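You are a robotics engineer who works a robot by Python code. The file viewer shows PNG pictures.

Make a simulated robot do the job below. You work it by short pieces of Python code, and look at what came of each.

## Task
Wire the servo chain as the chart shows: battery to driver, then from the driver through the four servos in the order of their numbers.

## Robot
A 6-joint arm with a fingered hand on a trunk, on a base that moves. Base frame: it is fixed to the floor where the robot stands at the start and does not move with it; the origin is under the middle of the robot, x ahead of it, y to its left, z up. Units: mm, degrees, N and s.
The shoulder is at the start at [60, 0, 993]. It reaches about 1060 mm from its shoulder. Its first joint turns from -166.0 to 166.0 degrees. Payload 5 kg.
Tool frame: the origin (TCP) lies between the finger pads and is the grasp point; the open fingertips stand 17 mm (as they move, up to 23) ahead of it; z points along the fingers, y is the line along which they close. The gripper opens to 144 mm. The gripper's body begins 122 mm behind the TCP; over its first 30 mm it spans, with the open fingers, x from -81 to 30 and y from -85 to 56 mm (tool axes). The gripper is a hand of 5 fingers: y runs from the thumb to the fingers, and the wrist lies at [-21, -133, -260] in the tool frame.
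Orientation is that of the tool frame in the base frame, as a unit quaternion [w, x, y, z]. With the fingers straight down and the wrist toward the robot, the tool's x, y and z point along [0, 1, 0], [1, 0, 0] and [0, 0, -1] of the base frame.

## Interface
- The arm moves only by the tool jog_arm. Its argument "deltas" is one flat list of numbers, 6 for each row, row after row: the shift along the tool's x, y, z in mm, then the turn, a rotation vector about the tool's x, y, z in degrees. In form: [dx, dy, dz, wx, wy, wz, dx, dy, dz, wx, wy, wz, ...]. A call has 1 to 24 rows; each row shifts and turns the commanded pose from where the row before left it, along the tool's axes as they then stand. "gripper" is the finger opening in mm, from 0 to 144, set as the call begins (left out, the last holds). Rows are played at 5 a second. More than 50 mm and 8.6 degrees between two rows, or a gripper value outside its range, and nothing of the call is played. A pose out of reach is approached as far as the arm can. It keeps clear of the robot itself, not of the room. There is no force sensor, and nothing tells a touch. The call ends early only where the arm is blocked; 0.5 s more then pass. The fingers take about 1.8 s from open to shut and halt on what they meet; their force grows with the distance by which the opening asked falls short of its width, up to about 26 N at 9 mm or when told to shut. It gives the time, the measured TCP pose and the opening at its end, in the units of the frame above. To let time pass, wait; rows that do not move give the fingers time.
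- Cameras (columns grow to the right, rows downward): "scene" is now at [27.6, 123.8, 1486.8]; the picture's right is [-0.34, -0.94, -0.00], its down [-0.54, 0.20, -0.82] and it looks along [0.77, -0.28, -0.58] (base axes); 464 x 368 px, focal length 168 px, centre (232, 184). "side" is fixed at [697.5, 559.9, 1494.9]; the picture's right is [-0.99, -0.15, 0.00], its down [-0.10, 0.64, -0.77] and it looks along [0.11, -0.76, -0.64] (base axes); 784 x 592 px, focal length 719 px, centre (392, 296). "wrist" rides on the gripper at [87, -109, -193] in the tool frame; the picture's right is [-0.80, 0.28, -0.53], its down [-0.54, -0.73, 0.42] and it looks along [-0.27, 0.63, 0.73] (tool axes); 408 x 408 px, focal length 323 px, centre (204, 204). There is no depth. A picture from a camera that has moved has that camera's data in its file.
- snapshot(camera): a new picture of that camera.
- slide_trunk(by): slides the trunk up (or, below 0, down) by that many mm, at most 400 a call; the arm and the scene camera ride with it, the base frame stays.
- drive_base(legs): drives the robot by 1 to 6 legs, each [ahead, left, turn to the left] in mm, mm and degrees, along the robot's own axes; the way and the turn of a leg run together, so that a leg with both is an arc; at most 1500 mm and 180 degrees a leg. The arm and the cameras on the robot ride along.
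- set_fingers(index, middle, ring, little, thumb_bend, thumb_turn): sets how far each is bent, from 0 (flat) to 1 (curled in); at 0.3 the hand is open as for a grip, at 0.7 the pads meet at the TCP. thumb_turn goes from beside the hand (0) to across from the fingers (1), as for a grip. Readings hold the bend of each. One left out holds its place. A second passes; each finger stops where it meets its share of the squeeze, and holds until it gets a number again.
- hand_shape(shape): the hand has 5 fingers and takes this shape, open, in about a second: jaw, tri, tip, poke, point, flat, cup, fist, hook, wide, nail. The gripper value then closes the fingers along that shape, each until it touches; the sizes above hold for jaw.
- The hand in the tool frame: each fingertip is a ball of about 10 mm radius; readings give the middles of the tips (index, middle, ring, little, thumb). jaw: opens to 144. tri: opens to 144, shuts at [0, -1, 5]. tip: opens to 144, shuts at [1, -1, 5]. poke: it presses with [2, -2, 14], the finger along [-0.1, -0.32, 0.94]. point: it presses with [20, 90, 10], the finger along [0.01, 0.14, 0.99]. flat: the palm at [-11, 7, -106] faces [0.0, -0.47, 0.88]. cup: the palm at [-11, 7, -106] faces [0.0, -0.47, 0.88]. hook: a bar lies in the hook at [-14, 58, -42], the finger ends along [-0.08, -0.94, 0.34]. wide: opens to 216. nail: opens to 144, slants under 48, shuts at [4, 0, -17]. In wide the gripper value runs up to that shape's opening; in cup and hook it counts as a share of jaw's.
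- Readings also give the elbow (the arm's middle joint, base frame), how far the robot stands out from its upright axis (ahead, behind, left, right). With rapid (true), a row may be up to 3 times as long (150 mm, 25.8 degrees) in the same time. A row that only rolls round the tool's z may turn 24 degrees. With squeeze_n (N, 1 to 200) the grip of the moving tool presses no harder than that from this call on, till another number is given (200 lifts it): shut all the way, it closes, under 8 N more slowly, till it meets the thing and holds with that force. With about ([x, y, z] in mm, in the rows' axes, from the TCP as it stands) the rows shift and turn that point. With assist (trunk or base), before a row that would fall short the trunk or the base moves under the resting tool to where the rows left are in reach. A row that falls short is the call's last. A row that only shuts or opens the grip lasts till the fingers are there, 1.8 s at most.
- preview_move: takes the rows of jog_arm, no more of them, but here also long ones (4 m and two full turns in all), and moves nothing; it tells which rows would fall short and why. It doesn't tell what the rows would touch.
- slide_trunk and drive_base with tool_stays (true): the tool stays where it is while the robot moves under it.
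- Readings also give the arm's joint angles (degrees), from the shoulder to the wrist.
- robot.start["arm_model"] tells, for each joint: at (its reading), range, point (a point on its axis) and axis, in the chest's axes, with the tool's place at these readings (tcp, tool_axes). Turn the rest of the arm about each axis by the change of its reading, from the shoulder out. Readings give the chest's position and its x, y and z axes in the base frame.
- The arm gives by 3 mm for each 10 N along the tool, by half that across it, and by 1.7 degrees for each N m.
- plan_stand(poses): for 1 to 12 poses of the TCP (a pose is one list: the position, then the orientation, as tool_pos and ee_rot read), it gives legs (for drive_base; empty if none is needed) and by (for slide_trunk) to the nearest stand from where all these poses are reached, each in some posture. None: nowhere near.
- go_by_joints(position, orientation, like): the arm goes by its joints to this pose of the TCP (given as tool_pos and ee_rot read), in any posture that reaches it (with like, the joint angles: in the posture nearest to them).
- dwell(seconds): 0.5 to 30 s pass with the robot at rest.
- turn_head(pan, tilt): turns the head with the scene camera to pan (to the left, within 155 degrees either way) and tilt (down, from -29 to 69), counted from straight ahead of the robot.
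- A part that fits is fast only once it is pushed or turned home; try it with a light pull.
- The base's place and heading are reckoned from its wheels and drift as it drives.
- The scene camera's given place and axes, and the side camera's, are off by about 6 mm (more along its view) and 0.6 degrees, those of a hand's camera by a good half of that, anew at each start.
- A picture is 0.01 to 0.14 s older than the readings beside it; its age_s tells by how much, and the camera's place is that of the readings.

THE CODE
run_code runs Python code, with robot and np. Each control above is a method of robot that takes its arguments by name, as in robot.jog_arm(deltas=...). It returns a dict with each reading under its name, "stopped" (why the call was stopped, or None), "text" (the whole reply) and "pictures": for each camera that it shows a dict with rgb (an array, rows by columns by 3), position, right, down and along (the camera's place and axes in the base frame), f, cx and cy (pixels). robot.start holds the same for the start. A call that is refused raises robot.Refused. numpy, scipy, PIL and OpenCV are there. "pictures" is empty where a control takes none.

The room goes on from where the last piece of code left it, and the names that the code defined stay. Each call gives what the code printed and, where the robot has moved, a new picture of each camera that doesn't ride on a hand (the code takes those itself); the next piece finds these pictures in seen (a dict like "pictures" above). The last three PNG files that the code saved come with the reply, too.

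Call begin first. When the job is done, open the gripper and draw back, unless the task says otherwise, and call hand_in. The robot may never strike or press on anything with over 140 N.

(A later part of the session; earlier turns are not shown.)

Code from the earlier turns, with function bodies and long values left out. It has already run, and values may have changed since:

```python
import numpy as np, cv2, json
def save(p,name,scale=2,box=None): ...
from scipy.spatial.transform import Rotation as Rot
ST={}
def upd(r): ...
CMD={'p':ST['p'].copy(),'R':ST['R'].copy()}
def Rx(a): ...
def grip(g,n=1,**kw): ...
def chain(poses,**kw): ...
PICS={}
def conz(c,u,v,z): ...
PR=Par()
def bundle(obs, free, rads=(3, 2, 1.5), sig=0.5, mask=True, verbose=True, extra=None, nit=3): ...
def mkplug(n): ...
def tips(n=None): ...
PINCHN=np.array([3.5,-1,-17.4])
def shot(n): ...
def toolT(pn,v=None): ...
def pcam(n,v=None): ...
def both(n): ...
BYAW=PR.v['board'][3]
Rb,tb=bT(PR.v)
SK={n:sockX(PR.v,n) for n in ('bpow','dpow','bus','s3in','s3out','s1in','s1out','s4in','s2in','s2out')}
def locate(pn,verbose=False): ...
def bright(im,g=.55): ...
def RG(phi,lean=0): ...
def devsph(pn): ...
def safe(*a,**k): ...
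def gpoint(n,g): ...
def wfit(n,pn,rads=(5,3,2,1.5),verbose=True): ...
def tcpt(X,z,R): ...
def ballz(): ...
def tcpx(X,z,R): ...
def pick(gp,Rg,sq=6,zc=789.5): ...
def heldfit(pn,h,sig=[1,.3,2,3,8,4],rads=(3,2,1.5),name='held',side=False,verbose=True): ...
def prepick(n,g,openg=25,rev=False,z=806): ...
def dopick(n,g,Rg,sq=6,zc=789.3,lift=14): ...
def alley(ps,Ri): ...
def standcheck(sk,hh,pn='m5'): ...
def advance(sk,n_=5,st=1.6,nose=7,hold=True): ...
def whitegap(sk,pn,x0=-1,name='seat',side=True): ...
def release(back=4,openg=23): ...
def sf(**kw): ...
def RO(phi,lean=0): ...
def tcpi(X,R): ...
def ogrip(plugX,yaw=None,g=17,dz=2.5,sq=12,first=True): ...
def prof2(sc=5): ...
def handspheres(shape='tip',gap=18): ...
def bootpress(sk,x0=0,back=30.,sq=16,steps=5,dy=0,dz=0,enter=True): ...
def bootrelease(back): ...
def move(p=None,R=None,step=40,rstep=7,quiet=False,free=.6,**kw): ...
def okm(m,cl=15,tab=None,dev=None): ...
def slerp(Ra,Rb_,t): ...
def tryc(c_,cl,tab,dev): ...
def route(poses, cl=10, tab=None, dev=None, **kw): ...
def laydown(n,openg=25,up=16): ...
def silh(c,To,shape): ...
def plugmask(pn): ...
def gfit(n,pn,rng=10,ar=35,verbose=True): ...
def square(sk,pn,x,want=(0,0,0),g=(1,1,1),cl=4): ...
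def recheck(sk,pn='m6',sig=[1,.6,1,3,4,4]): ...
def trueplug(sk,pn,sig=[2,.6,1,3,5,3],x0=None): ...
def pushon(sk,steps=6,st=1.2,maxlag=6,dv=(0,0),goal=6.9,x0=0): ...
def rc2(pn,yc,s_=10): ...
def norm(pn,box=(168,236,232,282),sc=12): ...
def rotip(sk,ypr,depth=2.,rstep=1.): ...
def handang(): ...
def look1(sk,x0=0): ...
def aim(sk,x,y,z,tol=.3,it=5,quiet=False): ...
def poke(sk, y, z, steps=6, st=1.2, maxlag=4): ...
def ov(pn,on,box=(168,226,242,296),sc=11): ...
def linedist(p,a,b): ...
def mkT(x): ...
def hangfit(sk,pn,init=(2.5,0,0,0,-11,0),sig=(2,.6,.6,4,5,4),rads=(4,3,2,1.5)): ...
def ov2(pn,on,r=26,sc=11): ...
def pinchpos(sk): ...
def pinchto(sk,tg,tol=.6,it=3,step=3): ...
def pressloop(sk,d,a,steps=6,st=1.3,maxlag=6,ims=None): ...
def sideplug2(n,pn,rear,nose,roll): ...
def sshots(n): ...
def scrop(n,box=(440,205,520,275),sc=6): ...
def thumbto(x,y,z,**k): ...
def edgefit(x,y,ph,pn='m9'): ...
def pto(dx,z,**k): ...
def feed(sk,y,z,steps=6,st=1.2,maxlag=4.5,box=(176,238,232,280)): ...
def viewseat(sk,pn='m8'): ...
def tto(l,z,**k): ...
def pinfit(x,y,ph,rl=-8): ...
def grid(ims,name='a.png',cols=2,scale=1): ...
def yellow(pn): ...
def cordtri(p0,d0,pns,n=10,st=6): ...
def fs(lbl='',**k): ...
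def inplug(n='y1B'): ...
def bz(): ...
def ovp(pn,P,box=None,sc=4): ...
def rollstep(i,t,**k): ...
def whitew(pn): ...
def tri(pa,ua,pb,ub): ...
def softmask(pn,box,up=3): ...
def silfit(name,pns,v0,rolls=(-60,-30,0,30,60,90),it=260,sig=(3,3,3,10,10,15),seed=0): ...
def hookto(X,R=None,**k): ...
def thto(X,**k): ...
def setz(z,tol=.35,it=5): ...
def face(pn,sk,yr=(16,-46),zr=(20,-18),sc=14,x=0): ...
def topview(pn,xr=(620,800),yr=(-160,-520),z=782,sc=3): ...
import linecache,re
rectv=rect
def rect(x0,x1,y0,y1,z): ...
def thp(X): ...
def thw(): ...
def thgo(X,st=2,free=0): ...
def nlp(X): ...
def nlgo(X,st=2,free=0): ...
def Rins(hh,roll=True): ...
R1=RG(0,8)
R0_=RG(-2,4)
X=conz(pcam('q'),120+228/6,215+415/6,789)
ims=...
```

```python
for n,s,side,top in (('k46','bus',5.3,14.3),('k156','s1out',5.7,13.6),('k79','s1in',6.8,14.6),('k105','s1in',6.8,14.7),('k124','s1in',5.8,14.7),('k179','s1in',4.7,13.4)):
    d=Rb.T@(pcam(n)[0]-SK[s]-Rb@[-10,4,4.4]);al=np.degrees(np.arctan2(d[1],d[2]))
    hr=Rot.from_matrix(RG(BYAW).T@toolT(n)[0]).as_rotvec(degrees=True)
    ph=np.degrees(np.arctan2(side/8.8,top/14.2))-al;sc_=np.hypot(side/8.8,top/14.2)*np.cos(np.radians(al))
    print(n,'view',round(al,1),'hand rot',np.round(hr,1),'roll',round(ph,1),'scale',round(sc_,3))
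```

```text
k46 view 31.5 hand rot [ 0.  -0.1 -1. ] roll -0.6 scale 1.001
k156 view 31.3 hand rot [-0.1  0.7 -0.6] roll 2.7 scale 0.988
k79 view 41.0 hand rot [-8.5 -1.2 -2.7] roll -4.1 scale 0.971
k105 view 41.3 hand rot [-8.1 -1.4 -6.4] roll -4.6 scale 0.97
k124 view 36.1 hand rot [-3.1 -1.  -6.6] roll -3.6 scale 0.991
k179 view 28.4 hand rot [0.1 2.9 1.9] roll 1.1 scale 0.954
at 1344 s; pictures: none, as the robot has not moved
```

```python
ims=[rectv('k%d'%k,'s1in',xr=(-44,4),yr=(-14,18),sc=10) for k in range(138,152)]
grid(ims,'a.png',4)
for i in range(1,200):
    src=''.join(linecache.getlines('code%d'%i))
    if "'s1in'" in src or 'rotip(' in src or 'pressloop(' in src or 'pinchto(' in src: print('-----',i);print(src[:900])
```

```text
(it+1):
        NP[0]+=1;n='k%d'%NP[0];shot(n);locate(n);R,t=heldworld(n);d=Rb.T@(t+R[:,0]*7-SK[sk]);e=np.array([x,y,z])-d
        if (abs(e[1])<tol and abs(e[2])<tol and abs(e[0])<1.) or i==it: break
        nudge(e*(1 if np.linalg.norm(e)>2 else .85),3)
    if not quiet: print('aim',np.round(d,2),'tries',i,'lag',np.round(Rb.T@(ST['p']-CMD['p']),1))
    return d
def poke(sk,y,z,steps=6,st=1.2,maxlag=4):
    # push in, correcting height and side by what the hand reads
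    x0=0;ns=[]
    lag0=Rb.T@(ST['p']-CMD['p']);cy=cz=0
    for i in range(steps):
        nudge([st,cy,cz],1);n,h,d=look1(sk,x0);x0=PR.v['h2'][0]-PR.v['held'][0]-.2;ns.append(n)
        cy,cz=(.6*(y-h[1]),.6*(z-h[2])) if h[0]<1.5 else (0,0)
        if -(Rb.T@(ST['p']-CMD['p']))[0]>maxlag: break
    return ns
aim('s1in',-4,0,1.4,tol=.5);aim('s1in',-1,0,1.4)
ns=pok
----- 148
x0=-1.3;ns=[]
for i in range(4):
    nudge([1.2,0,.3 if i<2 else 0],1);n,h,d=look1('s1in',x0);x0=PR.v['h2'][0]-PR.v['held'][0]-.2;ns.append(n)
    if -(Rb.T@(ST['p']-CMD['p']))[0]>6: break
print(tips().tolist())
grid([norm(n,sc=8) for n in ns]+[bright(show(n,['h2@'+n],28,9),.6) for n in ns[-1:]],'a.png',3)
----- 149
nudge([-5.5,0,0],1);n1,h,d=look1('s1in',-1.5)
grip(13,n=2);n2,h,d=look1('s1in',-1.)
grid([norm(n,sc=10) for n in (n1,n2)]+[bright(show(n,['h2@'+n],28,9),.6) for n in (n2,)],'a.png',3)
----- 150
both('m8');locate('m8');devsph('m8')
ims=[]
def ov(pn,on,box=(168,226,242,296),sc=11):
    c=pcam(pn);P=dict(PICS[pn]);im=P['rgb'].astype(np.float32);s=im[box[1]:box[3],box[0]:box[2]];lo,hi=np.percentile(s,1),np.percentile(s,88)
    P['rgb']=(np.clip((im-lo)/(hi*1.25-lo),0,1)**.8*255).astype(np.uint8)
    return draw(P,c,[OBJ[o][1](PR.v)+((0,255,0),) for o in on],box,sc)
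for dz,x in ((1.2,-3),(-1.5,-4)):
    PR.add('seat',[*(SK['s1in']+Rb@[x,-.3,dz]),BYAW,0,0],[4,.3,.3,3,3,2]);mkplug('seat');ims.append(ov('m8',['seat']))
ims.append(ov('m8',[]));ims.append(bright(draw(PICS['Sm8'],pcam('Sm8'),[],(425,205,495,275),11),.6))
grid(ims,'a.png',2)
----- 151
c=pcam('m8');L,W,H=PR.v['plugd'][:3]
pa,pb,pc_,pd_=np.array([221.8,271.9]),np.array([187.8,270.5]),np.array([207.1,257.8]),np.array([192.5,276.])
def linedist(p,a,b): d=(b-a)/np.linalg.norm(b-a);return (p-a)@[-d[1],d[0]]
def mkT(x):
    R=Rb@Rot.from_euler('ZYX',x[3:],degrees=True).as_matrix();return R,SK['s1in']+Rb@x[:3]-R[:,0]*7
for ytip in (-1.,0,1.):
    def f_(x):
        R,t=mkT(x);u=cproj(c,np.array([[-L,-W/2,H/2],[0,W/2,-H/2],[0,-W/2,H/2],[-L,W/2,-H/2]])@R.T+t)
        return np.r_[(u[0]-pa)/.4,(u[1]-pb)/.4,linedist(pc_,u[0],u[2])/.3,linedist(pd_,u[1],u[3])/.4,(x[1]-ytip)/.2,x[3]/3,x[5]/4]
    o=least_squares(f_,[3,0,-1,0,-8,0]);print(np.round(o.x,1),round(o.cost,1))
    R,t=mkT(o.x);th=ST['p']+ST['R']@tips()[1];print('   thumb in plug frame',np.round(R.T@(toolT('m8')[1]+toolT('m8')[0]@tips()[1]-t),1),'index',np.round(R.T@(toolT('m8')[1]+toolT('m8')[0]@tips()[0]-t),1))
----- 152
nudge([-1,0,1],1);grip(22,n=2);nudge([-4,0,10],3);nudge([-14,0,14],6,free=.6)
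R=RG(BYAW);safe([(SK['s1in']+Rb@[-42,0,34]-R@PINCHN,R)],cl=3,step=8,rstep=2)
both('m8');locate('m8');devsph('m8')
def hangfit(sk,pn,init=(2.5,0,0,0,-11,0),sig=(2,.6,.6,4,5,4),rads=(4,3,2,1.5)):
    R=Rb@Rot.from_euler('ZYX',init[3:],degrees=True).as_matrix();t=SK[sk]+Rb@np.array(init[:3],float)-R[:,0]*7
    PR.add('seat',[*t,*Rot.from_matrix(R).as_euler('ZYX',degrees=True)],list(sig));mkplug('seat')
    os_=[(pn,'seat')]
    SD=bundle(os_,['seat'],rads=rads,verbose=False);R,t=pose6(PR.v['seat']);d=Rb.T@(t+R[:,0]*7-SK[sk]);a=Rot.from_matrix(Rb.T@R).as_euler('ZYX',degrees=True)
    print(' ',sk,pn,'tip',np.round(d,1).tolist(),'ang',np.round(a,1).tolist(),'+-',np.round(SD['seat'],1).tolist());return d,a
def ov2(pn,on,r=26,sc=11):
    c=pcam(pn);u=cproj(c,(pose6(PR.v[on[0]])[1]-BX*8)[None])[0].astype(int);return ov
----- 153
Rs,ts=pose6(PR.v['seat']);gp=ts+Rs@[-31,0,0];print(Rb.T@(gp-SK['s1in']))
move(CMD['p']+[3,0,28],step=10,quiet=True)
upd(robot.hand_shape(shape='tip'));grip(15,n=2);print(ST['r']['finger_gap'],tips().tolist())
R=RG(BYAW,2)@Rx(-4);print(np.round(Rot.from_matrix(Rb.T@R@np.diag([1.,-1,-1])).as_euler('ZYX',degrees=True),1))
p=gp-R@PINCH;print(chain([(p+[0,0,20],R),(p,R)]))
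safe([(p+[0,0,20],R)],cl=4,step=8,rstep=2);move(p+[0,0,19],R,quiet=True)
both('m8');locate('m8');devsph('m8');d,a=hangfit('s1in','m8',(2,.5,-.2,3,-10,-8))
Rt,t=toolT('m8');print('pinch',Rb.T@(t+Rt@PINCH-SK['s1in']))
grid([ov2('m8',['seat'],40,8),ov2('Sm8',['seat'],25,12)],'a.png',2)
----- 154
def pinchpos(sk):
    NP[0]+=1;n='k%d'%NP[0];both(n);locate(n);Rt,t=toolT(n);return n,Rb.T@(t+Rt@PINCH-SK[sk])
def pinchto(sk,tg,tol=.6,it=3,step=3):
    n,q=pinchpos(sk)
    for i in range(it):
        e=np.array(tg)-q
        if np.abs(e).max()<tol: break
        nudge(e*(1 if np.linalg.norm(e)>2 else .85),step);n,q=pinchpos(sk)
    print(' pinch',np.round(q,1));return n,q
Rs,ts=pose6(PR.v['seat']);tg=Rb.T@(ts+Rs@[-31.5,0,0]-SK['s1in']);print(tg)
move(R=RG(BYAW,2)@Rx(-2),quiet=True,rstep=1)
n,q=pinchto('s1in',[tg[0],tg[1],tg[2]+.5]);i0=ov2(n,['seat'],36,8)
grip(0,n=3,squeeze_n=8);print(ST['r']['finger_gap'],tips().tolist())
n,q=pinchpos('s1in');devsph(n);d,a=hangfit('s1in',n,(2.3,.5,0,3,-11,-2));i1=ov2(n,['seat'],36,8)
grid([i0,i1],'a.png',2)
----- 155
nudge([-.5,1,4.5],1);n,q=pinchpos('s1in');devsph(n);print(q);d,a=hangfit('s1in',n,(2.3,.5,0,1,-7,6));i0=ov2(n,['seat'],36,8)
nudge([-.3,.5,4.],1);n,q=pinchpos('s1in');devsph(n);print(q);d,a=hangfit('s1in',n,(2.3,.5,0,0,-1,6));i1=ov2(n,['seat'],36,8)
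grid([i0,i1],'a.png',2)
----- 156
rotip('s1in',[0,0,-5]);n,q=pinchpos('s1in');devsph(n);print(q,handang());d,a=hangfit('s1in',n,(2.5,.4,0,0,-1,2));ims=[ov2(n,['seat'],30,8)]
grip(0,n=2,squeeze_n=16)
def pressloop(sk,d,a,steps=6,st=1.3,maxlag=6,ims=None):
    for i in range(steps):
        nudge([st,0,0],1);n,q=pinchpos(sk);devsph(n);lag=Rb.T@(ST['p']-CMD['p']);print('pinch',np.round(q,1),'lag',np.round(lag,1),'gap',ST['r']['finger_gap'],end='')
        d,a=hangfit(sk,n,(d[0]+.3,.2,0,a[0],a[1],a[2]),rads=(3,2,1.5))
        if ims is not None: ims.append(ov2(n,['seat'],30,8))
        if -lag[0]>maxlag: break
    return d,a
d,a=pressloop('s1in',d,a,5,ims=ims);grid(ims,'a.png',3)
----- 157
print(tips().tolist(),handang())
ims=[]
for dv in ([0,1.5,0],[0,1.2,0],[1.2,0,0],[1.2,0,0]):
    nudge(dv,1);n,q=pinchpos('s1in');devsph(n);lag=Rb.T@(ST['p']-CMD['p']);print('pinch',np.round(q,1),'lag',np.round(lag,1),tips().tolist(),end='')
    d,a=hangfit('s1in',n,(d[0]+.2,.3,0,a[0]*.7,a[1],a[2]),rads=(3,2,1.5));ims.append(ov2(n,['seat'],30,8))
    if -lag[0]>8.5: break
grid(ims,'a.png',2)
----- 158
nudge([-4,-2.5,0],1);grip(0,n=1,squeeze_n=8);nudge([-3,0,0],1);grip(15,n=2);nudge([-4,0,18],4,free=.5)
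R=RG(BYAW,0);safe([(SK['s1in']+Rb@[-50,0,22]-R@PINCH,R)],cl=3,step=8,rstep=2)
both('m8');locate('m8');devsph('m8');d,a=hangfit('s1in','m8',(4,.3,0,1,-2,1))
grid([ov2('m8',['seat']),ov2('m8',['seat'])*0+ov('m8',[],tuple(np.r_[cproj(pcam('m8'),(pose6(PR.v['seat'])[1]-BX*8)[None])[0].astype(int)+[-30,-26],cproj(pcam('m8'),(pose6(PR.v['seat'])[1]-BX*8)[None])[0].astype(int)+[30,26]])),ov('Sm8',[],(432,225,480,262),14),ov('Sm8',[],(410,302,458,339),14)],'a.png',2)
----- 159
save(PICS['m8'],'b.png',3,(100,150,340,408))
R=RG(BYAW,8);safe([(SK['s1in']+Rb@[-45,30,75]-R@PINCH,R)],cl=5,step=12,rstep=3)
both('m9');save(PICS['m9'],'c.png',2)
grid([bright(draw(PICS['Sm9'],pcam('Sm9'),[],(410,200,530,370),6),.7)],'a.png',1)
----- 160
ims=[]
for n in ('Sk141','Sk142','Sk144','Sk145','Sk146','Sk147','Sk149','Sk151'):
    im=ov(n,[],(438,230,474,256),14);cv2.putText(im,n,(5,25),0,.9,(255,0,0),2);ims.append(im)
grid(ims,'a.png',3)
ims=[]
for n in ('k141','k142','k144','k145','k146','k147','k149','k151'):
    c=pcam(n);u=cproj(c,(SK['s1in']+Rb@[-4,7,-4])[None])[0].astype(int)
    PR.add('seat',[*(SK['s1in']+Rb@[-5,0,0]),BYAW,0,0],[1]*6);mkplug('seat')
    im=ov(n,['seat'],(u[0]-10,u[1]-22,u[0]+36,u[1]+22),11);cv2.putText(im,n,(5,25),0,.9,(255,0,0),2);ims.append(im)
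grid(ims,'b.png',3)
at 1344 s; pictures: a.png
```

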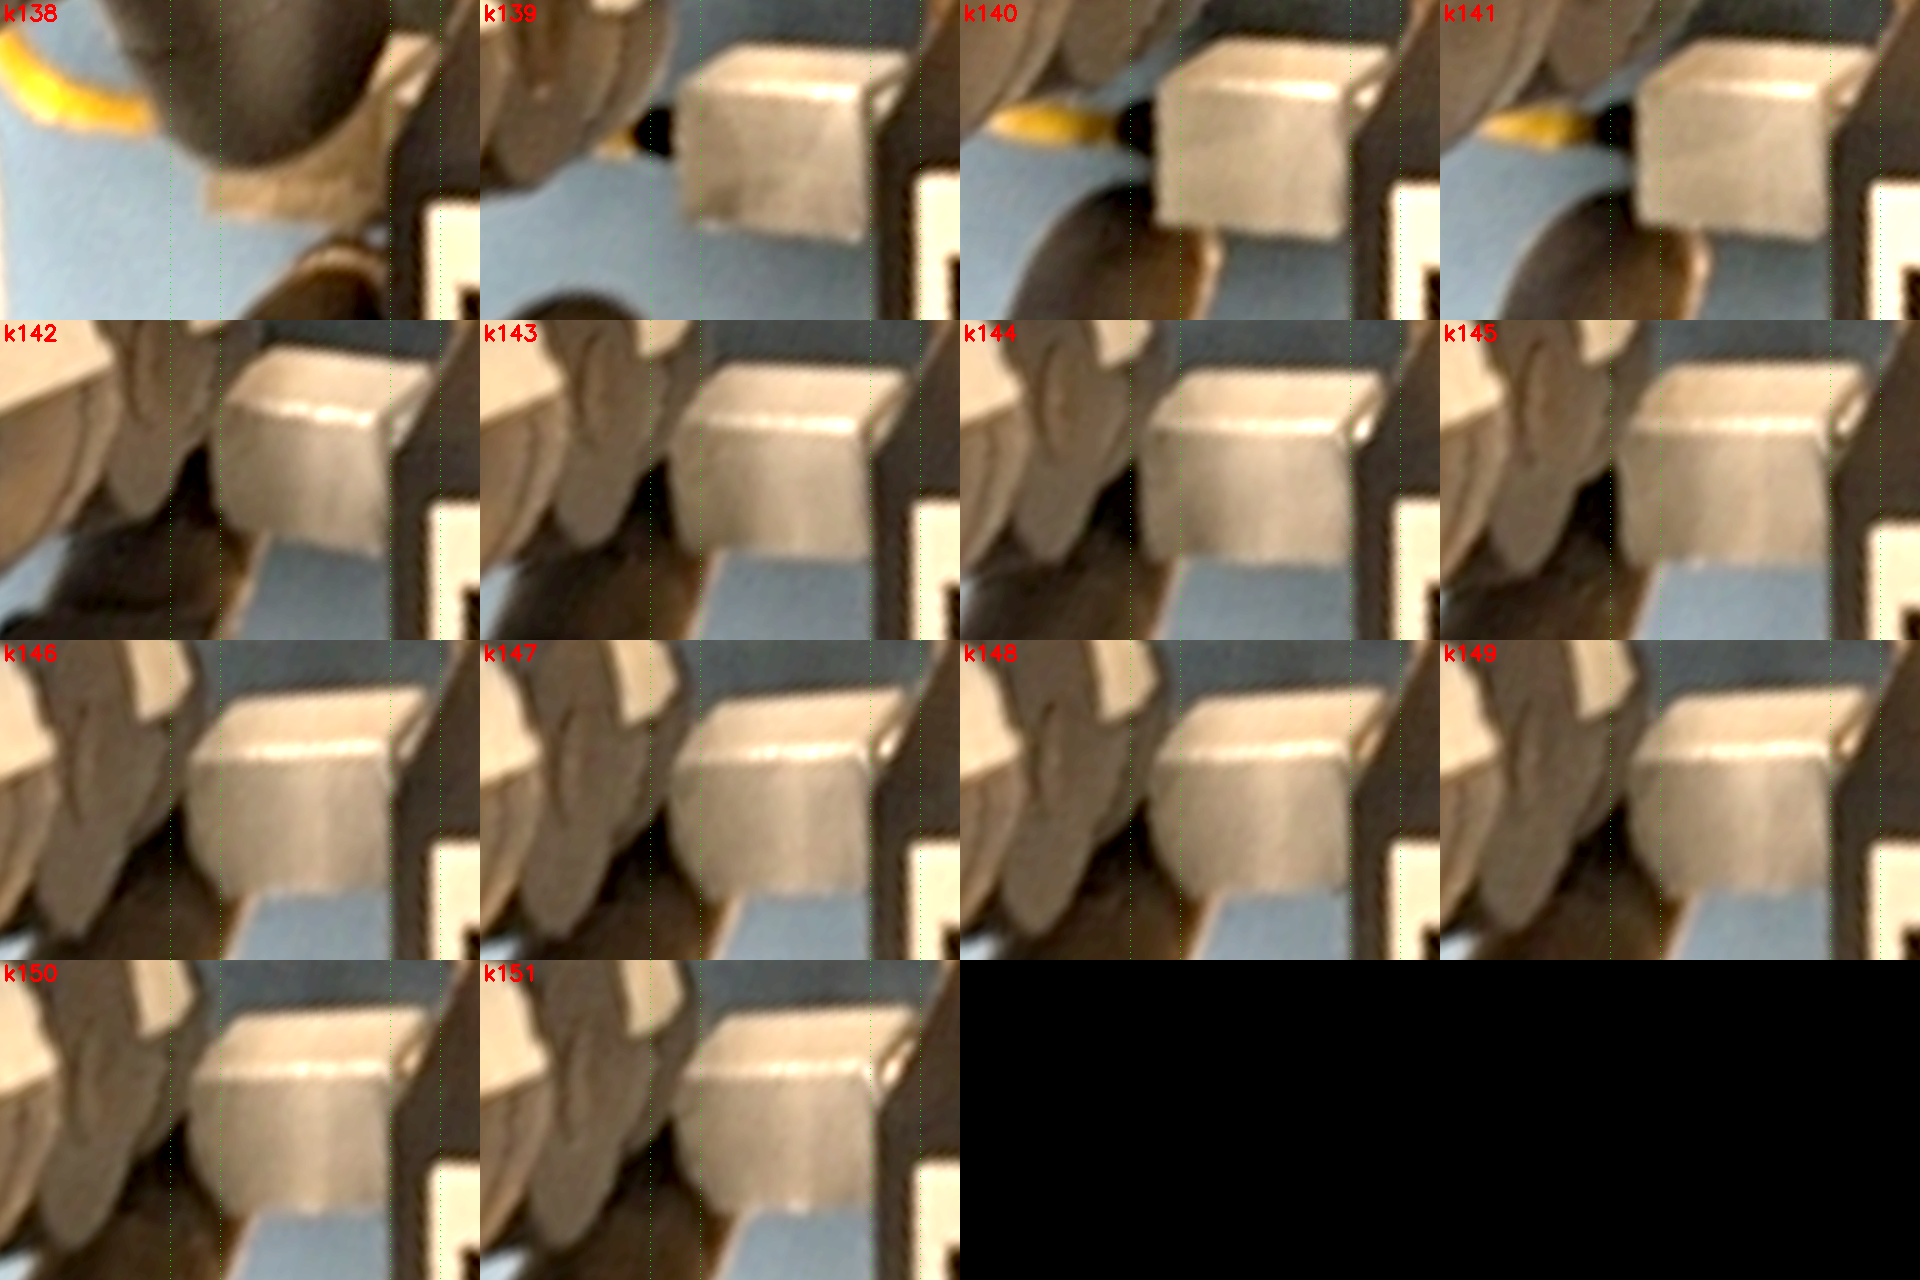

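```python
for k in list(range(46,57))+list(range(80,138))+list(range(158,168)):
    n='k%d'%k;Rt,t=toolT(n);s='bus' if k<60 else 's1in' if k<150 else 's1out'
    a=Rot.from_matrix(Rb.T@Rt@np.diag([1.,-1,-1])).as_euler('ZYX',degrees=True)
    print(n,np.round(Rb.T@(t+Rt@PINCHN-SK[s]),1).tolist(),np.round(a,1).tolist(),end=' | ' if k%2 else '\n')
```

```text
k46 [-22.1, 1.8, 7.8] [1.0, -0.0, 0.1]
k47 [-21.7, 1.3, 8.1] [1.0, -0.1, 0.1] | k48 [-20.1, 0.9, 8.2] [1.0, -0.1, 0.1]
k49 [-18.6, 1.4, 8.4] [1.0, -0.1, 0.1] | k50 [-17.8, 1.4, 8.0] [0.9, -0.1, 0.1]
k51 [-16.8, 1.4, 8.4] [0.9, -0.0, 0.1] | k52 [-15.9, 1.1, 8.3] [0.9, -0.2, 0.1]
k53 [-14.9, 1.1, 8.6] [1.1, -0.2, 0.0] | k54 [-14.3, 1.2, 8.3] [1.3, -0.2, -0.0]
k55 [-12.3, 1.0, 8.7] [1.3, -0.1, -0.0] | k56 [-11.3, 1.3, 8.3] [1.3, -0.2, 0.0]
k80 [-23.7, 2.1, 6.8] [2.6, 1.4, -8.5]
k81 [-22.7, 2.3, 6.9] [2.6, 1.4, -8.4] | k82 [-21.1, 2.6, 6.4] [2.6, 1.5, -8.5]
k83 [-20.2, 2.8, 6.6] [2.6, 1.3, -8.5] | k84 [-19.4, 2.5, 7.0] [2.5, 1.4, -8.4]
k85 [-18.9, 2.8, 6.8] [2.5, 1.3, -8.5] | k86 [-18.6, 2.5, 6.7] [2.5, 1.3, -8.5]
k87 [-19.2, 2.6, 7.7] [2.6, 1.4, -8.4] | k88 [-19.3, 2.5, 5.8] [2.5, 1.3, -8.5]
k89 [-19.3, 2.4, 6.1] [2.6, 1.3, -8.4] | k90 [-19.3, 2.9, 6.6] [2.5, 1.3, -8.4]
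k91 [-19.3, 2.3, 6.8] [2.6, 1.3, -8.4] | k92 [-19.3, 2.4, 6.8] [2.6, 1.3, -8.5]
k93 [-19.1, 2.6, 7.0] [2.6, 1.4, -8.5] | k94 [-18.5, 2.5, 6.9] [2.5, 1.4, -8.5]
k95 [-18.4, 2.5, 6.9] [2.5, 1.4, -8.4] | k96 [-18.0, 2.4, 7.0] [2.4, 1.4, -8.4]
k97 [-17.5, 2.6, 7.0] [2.3, 1.3, -8.5] | k98 [-17.3, 2.5, 7.0] [2.3, 1.3, -8.4]
k99 [-30.9, 0.5, 7.6] [6.2, 1.8, -7.9] | k100 [-26.1, 0.8, 8.6] [6.3, 1.9, -8.0]
k101 [-27.3, 1.3, 8.3] [6.3, 1.7, -8.0] | k102 [-27.3, 1.3, 8.3] [6.3, 1.7, -8.0]
k103 [-23.1, 1.9, 8.3] [6.3, 1.8, -8.0] | k104 [-23.4, 1.7, 8.1] [6.3, 1.8, -8.0]
k105 [-24.1, 1.2, 8.4] [6.3, 1.7, -8.0] | k106 [-23.5, 0.5, 8.7] [6.3, 1.8, -7.9]
k107 [-22.2, 0.4, 8.4] [6.3, 1.8, -8.0] | k108 [-21.2, 0.5, 8.6] [6.3, 1.8, -7.9]
k109 [-20.5, 0.8, 8.4] [6.3, 1.8, -8.0] | k110 [-19.0, 0.5, 7.6] [6.2, 1.8, -8.0]
k111 [-19.0, 0.5, 7.7] [6.2, 1.8, -8.0] | k112 [-18.5, 0.3, 7.6] [6.2, 1.7, -8.0]
k113 [-18.1, -0.4, 7.4] [6.6, 1.1, -5.5] | k114 [-17.9, -1.1, 7.6] [6.5, 1.0, -3.0]
k115 [-17.6, -1.2, 7.7] [6.5, 1.0, -2.9] | k116 [-19.0, 0.3, 7.8] [6.5, 1.0, -2.9]
k117 [-19.2, 0.6, 7.6] [6.5, 1.0, -2.9] | k118 [-19.5, 1.2, 7.4] [6.5, 1.0, -2.9]
k119 [-19.8, 2.4, 7.6] [6.4, 1.1, -2.9] | k120 [-19.6, 2.7, 7.6] [6.4, 1.1, -2.9]
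k121 [-19.8, 3.4, 7.2] [6.3, 1.0, -2.9] | k122 [-30.4, 1.6, 7.0] [6.6, 1.0, -2.9]
k123 [-25.6, 0.9, 9.3] [6.5, 1.1, -2.9] | k124 [-25.6, 0.9, 9.3] [6.5, 1.1, -2.9]
k125 [-22.3, 0.8, 9.4] [6.5, 1.1, -2.9] | k126 [-20.7, 0.7, 9.8] [6.5, 1.1, -2.9]
k127 [-19.6, 0.9, 9.3] [6.3, 1.0, -3.0] | k128 [-19.3, 1.1, 9.6] [6.5, 1.0, -2.9]
k129 [-18.3, 0.7, 9.4] [6.5, 1.1, -2.9] | k130 [-17.9, 0.5, 8.8] [6.5, 1.0, -2.9]
k131 [-17.6, 0.3, 9.0] [6.4, 1.0, -2.9] | k132 [-16.6, 0.5, 9.0] [6.4, 1.0, -2.9]
k133 [-15.3, 0.6, 8.9] [6.3, 1.0, -2.9] | k134 [-14.7, 0.7, 9.4] [6.3, 1.1, -2.9]
k135 [-14.1, 0.6, 9.1] [6.2, 1.0, -2.9] | k136 [-13.9, 0.6, 9.2] [6.1, 1.1, -3.0]
k137 [-14.6, 0.5, 9.6] [6.3, 0.9, -2.9] | k158 [-23.0, 1.4, 7.0] [0.5, -0.7, 0.1]
k159 [-22.1, 1.6, 7.0] [0.5, -0.8, 0.1] | k160 [-21.4, 1.7, 7.3] [0.5, -0.8, 0.0]
k161 [-20.9, 1.7, 6.6] [0.5, -0.7, -0.0] | k162 [-20.0, 1.3, 7.3] [0.5, -0.7, -0.0]
k163 [-19.5, 1.5, 7.3] [0.4, -0.7, 0.0] | k164 [-18.1, 1.7, 6.8] [0.4, -0.9, 0.0]
k165 [-17.1, 1.6, 7.2] [0.4, -0.8, 0.0] | k166 [-16.7, 1.5, 7.4] [0.4, -0.8, 0.0]
k167 [-14.0, 1.5, 8.0] [0.4, -0.9, 0.1] |
at 1344 s; pictures: none, as the robot has not moved
```

```python
gp=gpoint('y1B',11.5);print(gp)
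for ro in (0,6):
  for yaw in (10,14,18):
    for L_ in (9,11,13):
        R=RG(yaw,L_)@Rx(ro);m=chain([(tcpx(gp,791,R),R)])[0][0];print((ro,yaw,L_,m['chart'],m['dev']),end=' ')
    print()
```

```text
[ 706.1 -348.3  787.1]
(0, 10, 9, 1, 9) (0, 10, 11, 8, 7) (0, 10, 13, 14, 5) 
(0, 14, 9, -6, 5) (0, 14, 11, 0, 3) (0, 14, 13, 6, 1) 
(0, 18, 9, -13, 2) (0, 18, 11, -7, 0) (0, 18, 13, -1, -1) 
(6, 10, 9, 13, 7) (6, 10, 11, 18, 5) (6, 10, 13, 19, 3) 
(6, 14, 9, 7, 3) (6, 14, 11, 13, 1) (6, 14, 13, 19, -1) 
(6, 18, 9, 2, -1) (6, 18, 11, 8, -3) (6, 18, 13, 13, -4)
at 1344 s; pictures: none, as the robot has not moved
```

```python
grip(28,n=2);Rg=RG(12,9)@Rx(6)
safe([(tcpx(gp,816,Rg),Rg)],cl=3,step=6,rstep=2)
move(tcpx(gp,802,Rg),Rg,step=5,quiet=True,free=.4);move(tcpx(gp,793,Rg),Rg,step=2.5,quiet=True,free=0)
print(np.round(ST['p']+ST['R']@PINCHN,1),gp);both('q');ims=[norm('q',(140,215,250,320),6)]
r=grip(0,n=1,squeeze_n=5);r=grip(0,n=7);print(r['finger_gap'],tips().tolist());both('q');ims+=[norm('q',(140,215,250,320),6),scrop('Sq',(440,245,530,325),7)]
grid(ims,'a.png',3)
```

```text
at [ 699.8 -349.9  801. ] err [-0.1 -1.1  1.6] [0.  0.1 0. ] gap 28.1 J [-3.5, 40.3, 0.0, 112.3, -63.6, 50.5, 107.8]
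[ 706.9 -347.   794. ] [ 706.1 -348.3  787.1]
11.2 [[4.4, 14.5, -15.8], [3.5, -18.4, -19.0]]
at 1352 s; pictures: scene, side, a.png
```

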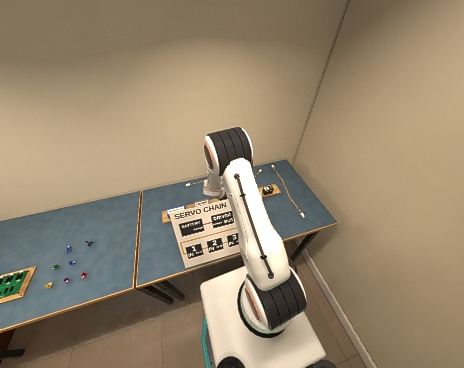

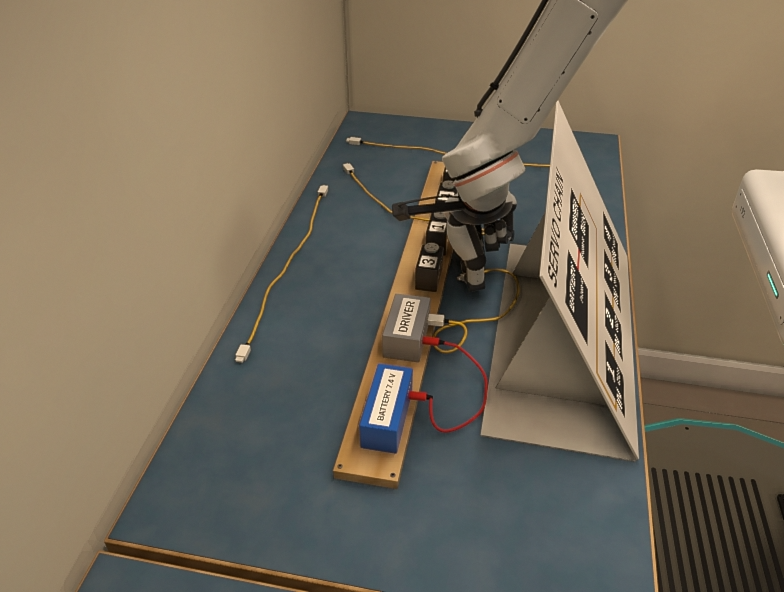

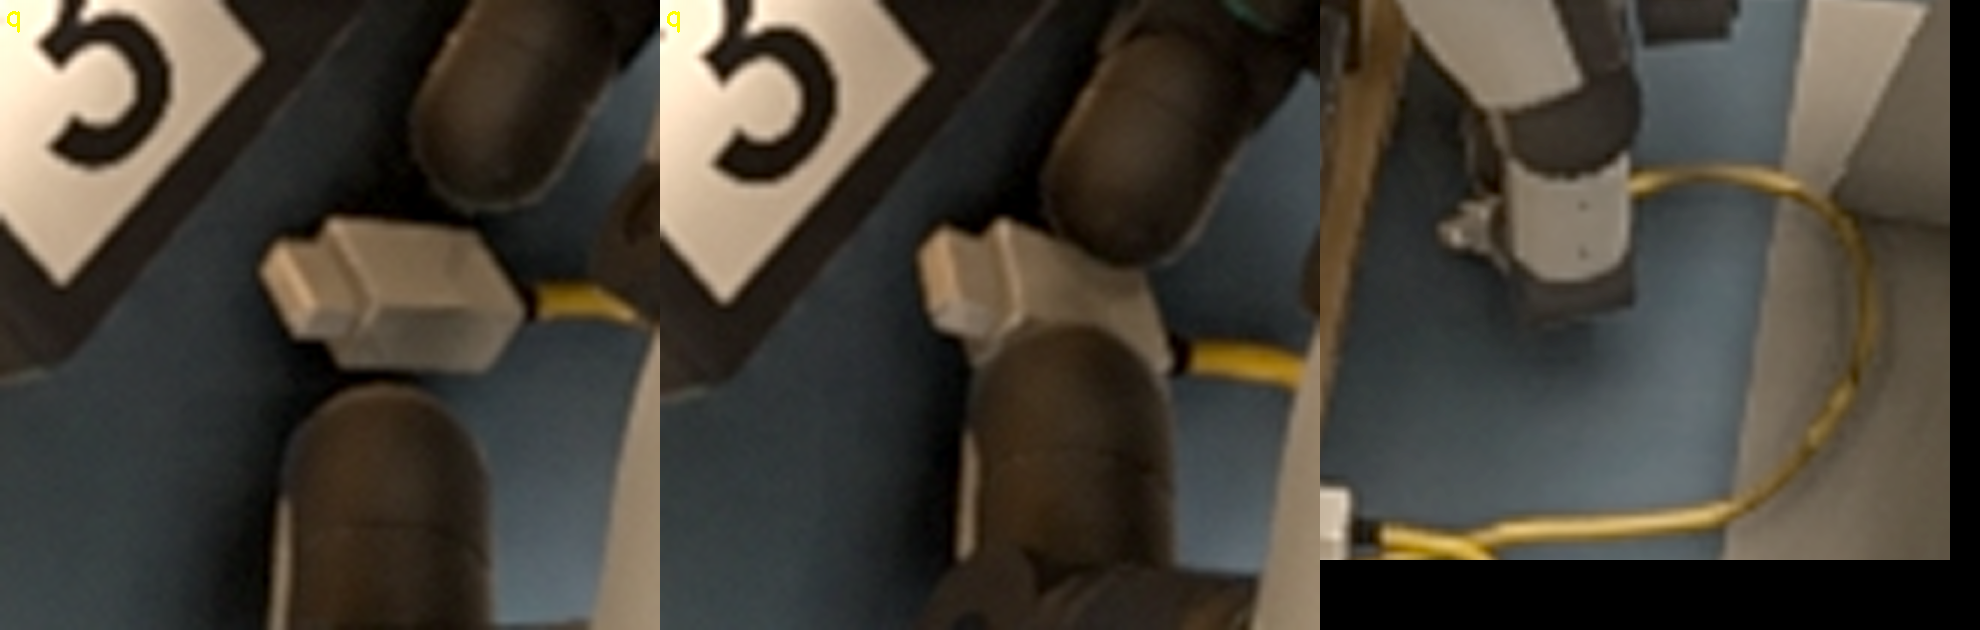

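```python
r=grip(0,n=4,squeeze_n=9);print(r['finger_gap'],tips().tolist());shot('g0');ims=[norm('g0',(160,235,235,295),8)]
move(CMD['p']+[0,0,9],step=3,quiet=True,free=0);shot('g1');ims+=[norm('g1',(160,235,235,295),8)];print(ST['r']['finger_gap'])
R1=RG(3,9);safe([(tcpx([710,-348],806,R1),R1)],cl=3,step=3,rstep=2);upd(robot.dwell(seconds=3));shot('g2');ims+=[norm('g2',(160,235,235,295),8)];print(ST['r']['finger_gap'],tips().tolist())
grid(ims,'a.png',3)
```

```text
11.2 [[4.4, 14.5, -15.8], [3.5, -18.4, -19.0]]
8.3
at [ 704.2 -348.4  788.9] err [ 0.3  0.9 -0.5] [ 0.1  0.1 -0. ] gap 8.1 J [-6.5, 45.1, 0.0, 107.7, -65.6, 59.5, 114.7]
8.1 [[3.6, 12.7, -16.4], [4.0, -16.0, -18.8]]
at 1358 s; pictures: scene, side, a.png
```

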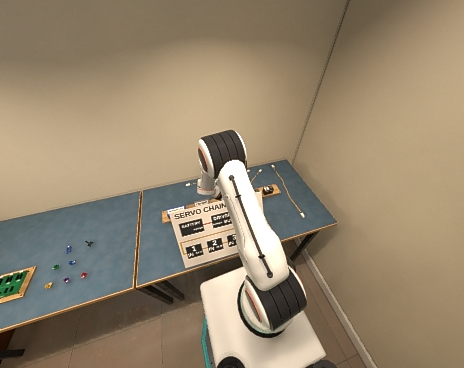

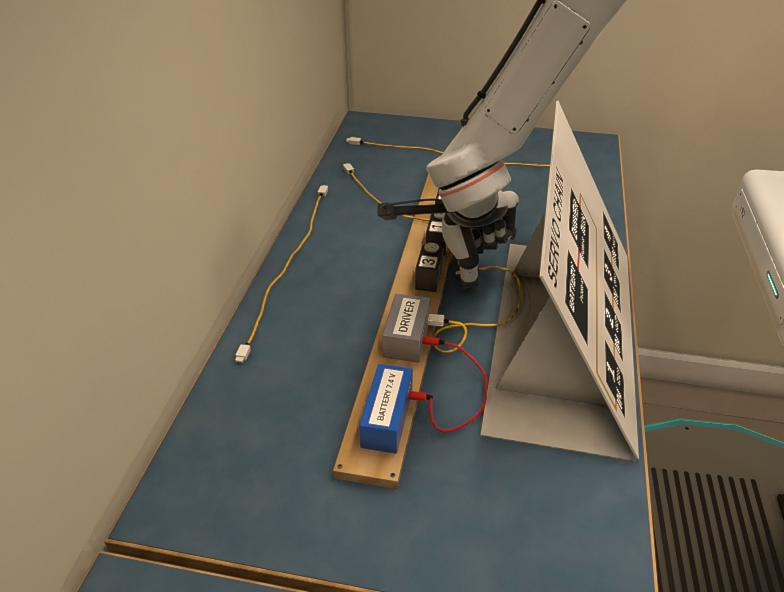

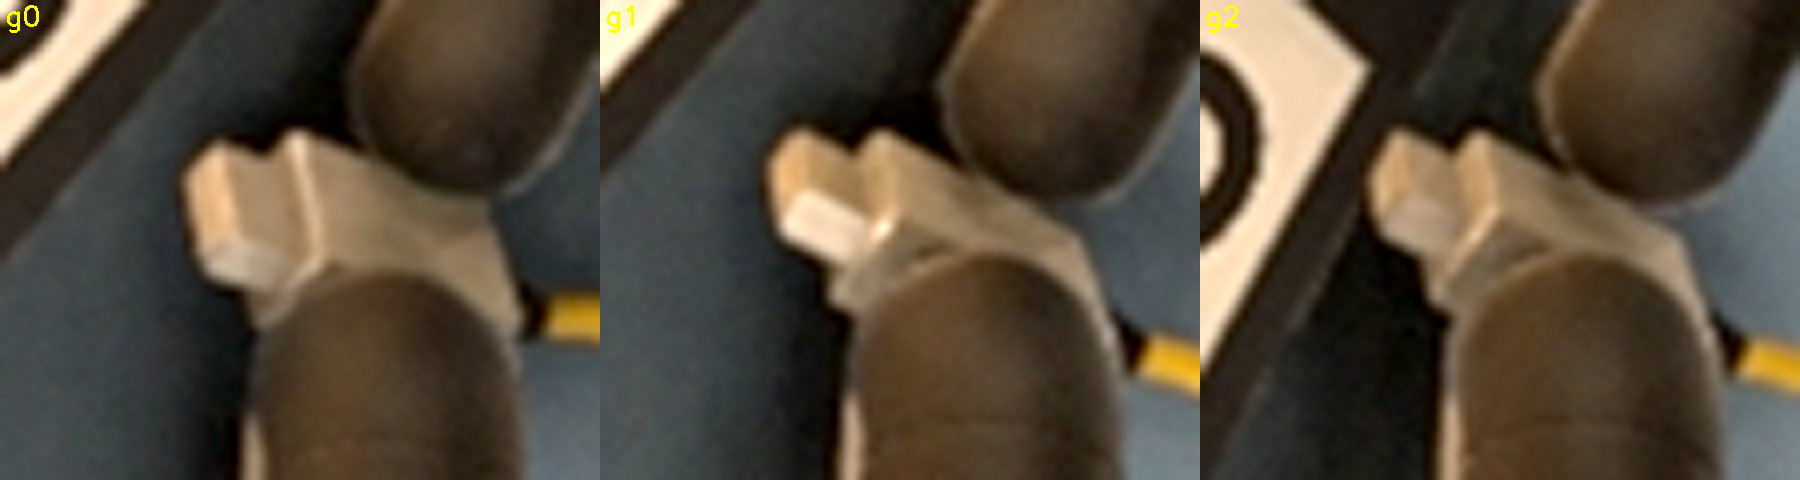

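```python
import inspect
both('c0')
print(ST['p'],handang(),ballz(),ST['r']['finger_gap'],ST['r']['joint angles'])
save(PICS['Sc0'],'a.png',3,(380,200,700,480))
save(bright(PICS['c0']['rgb'],.7),'b.png',2)
save(PICS['Sc0'],'c.png',1.5)
print(PR.v['held'])
```

```text
[ 704.3 -348.5  788.9] [6.4 9.  0.3] 805.5364856805187 8.1 [-6.5, 45.1, 0.0, 107.7, -65.6, 59.4, 114.6]
[20.9  1.7 12.1 15.3 -9.7 -0.6]
at 1358 s; pictures: a.png, b.png, c.png
```

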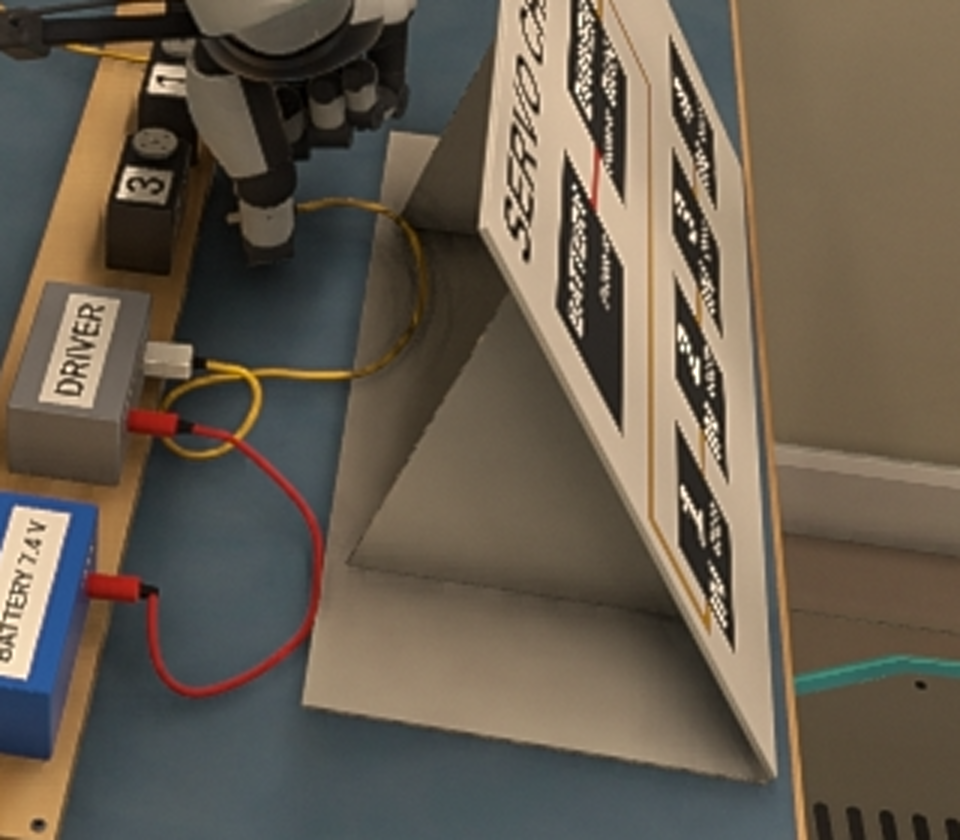

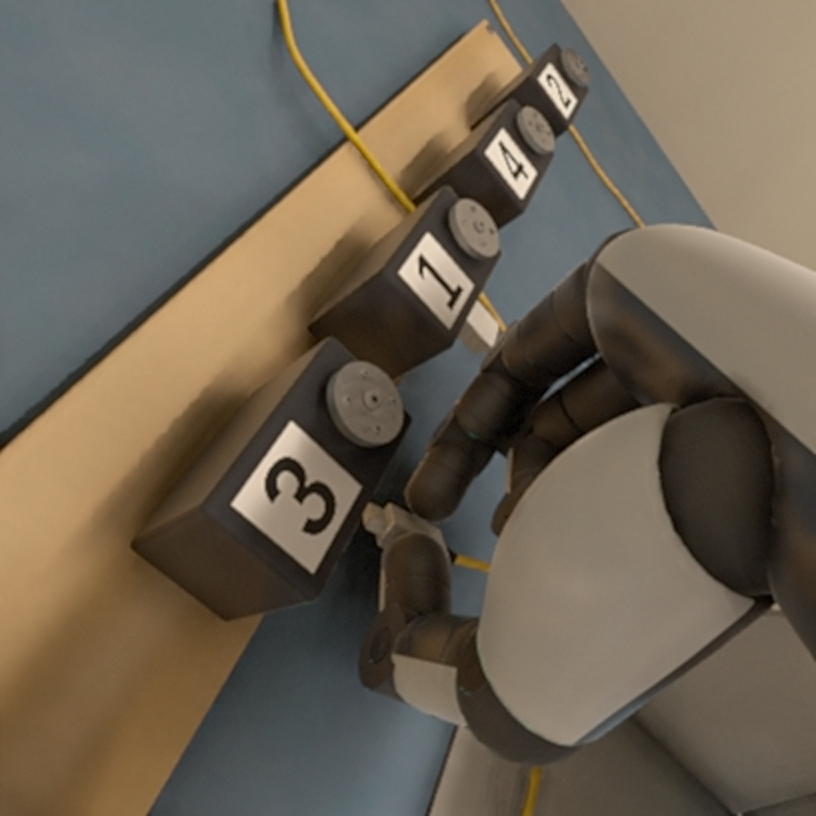

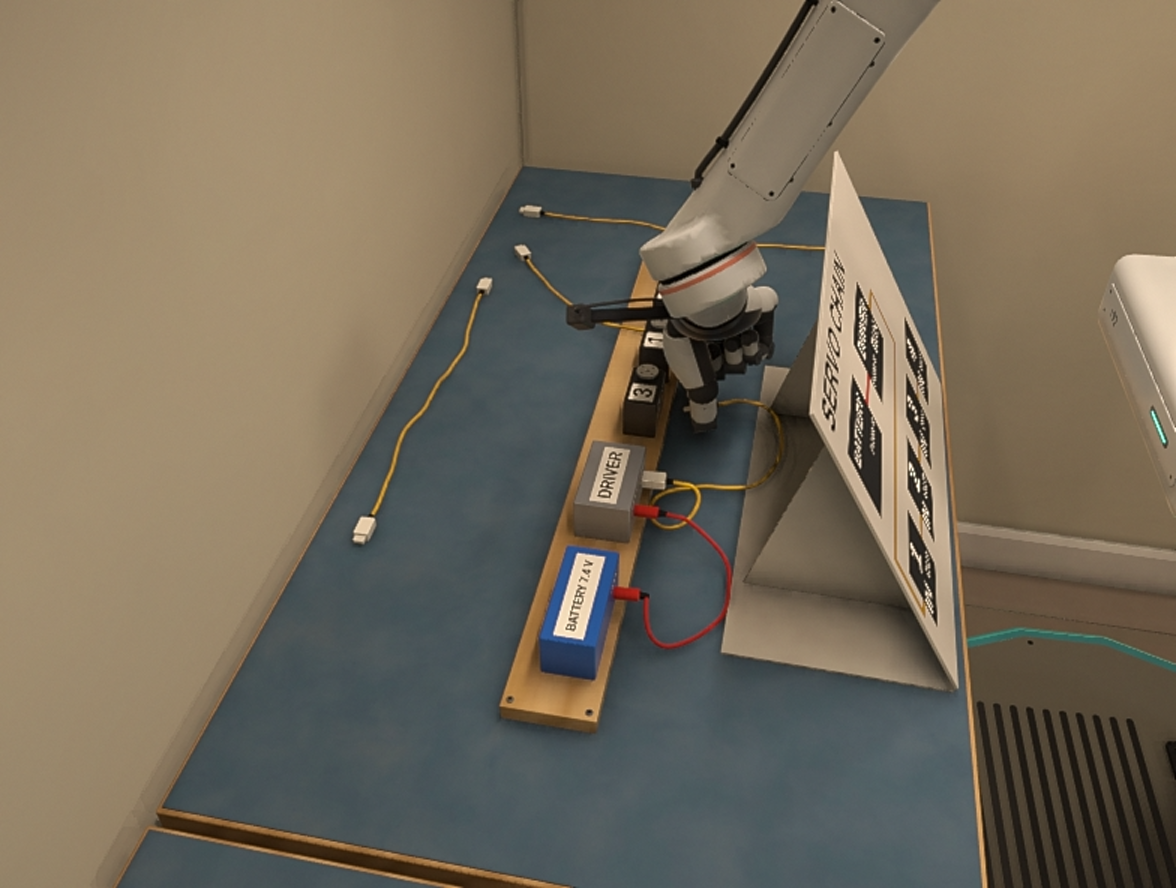

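```python
R=RG(3,9)
P1=tcpx((712,-335),840,R);P2=tcpx((718,-315),878,R)
print(chain([(P1,R),(P2,R)]))
move(P1,R,step=4,rstep=2,quiet=True,free=0)
both('c1');print(ST['r']['finger_gap'])
move(P2,R,step=4,rstep=2,quiet=True,free=.3)
both('c2');print(ST['r']['finger_gap'])
save(grid([ov('c1',[],(150,210,270,320),7),ov('c2',[],(150,210,270,320),7)],2) if False else np.hstack([ov('c1',[],(150,210,270,320),7),ov('c2',[],(150,210,270,320),7)]),'a.png',1)
save(PICS['Sc2'],'b.png',4,(380,200,600,420))
```

```text
[({'chart': 24, 'dev': 17, 'table': 32, 'wall': 204, 'rwall': 480, 'jump': 2, 'err': np.float64(0.0), 'j6': 61}, array([ -7.8,  40.8,   0. , 108.4, -63.9,  63. , 110.8])), ({'chart': 35, 'dev': 26, 'table': 69, 'wall': 200, 'rwall': 497, 'jump': 3, 'err': np.float64(0.0), 'j6': 65}, array([-10. ,  36.9,   0. , 107.7, -62.1,  67.9, 106.3]))]
8.2
8.2
at 1363 s; pictures: scene, side, a.png, b.png
```

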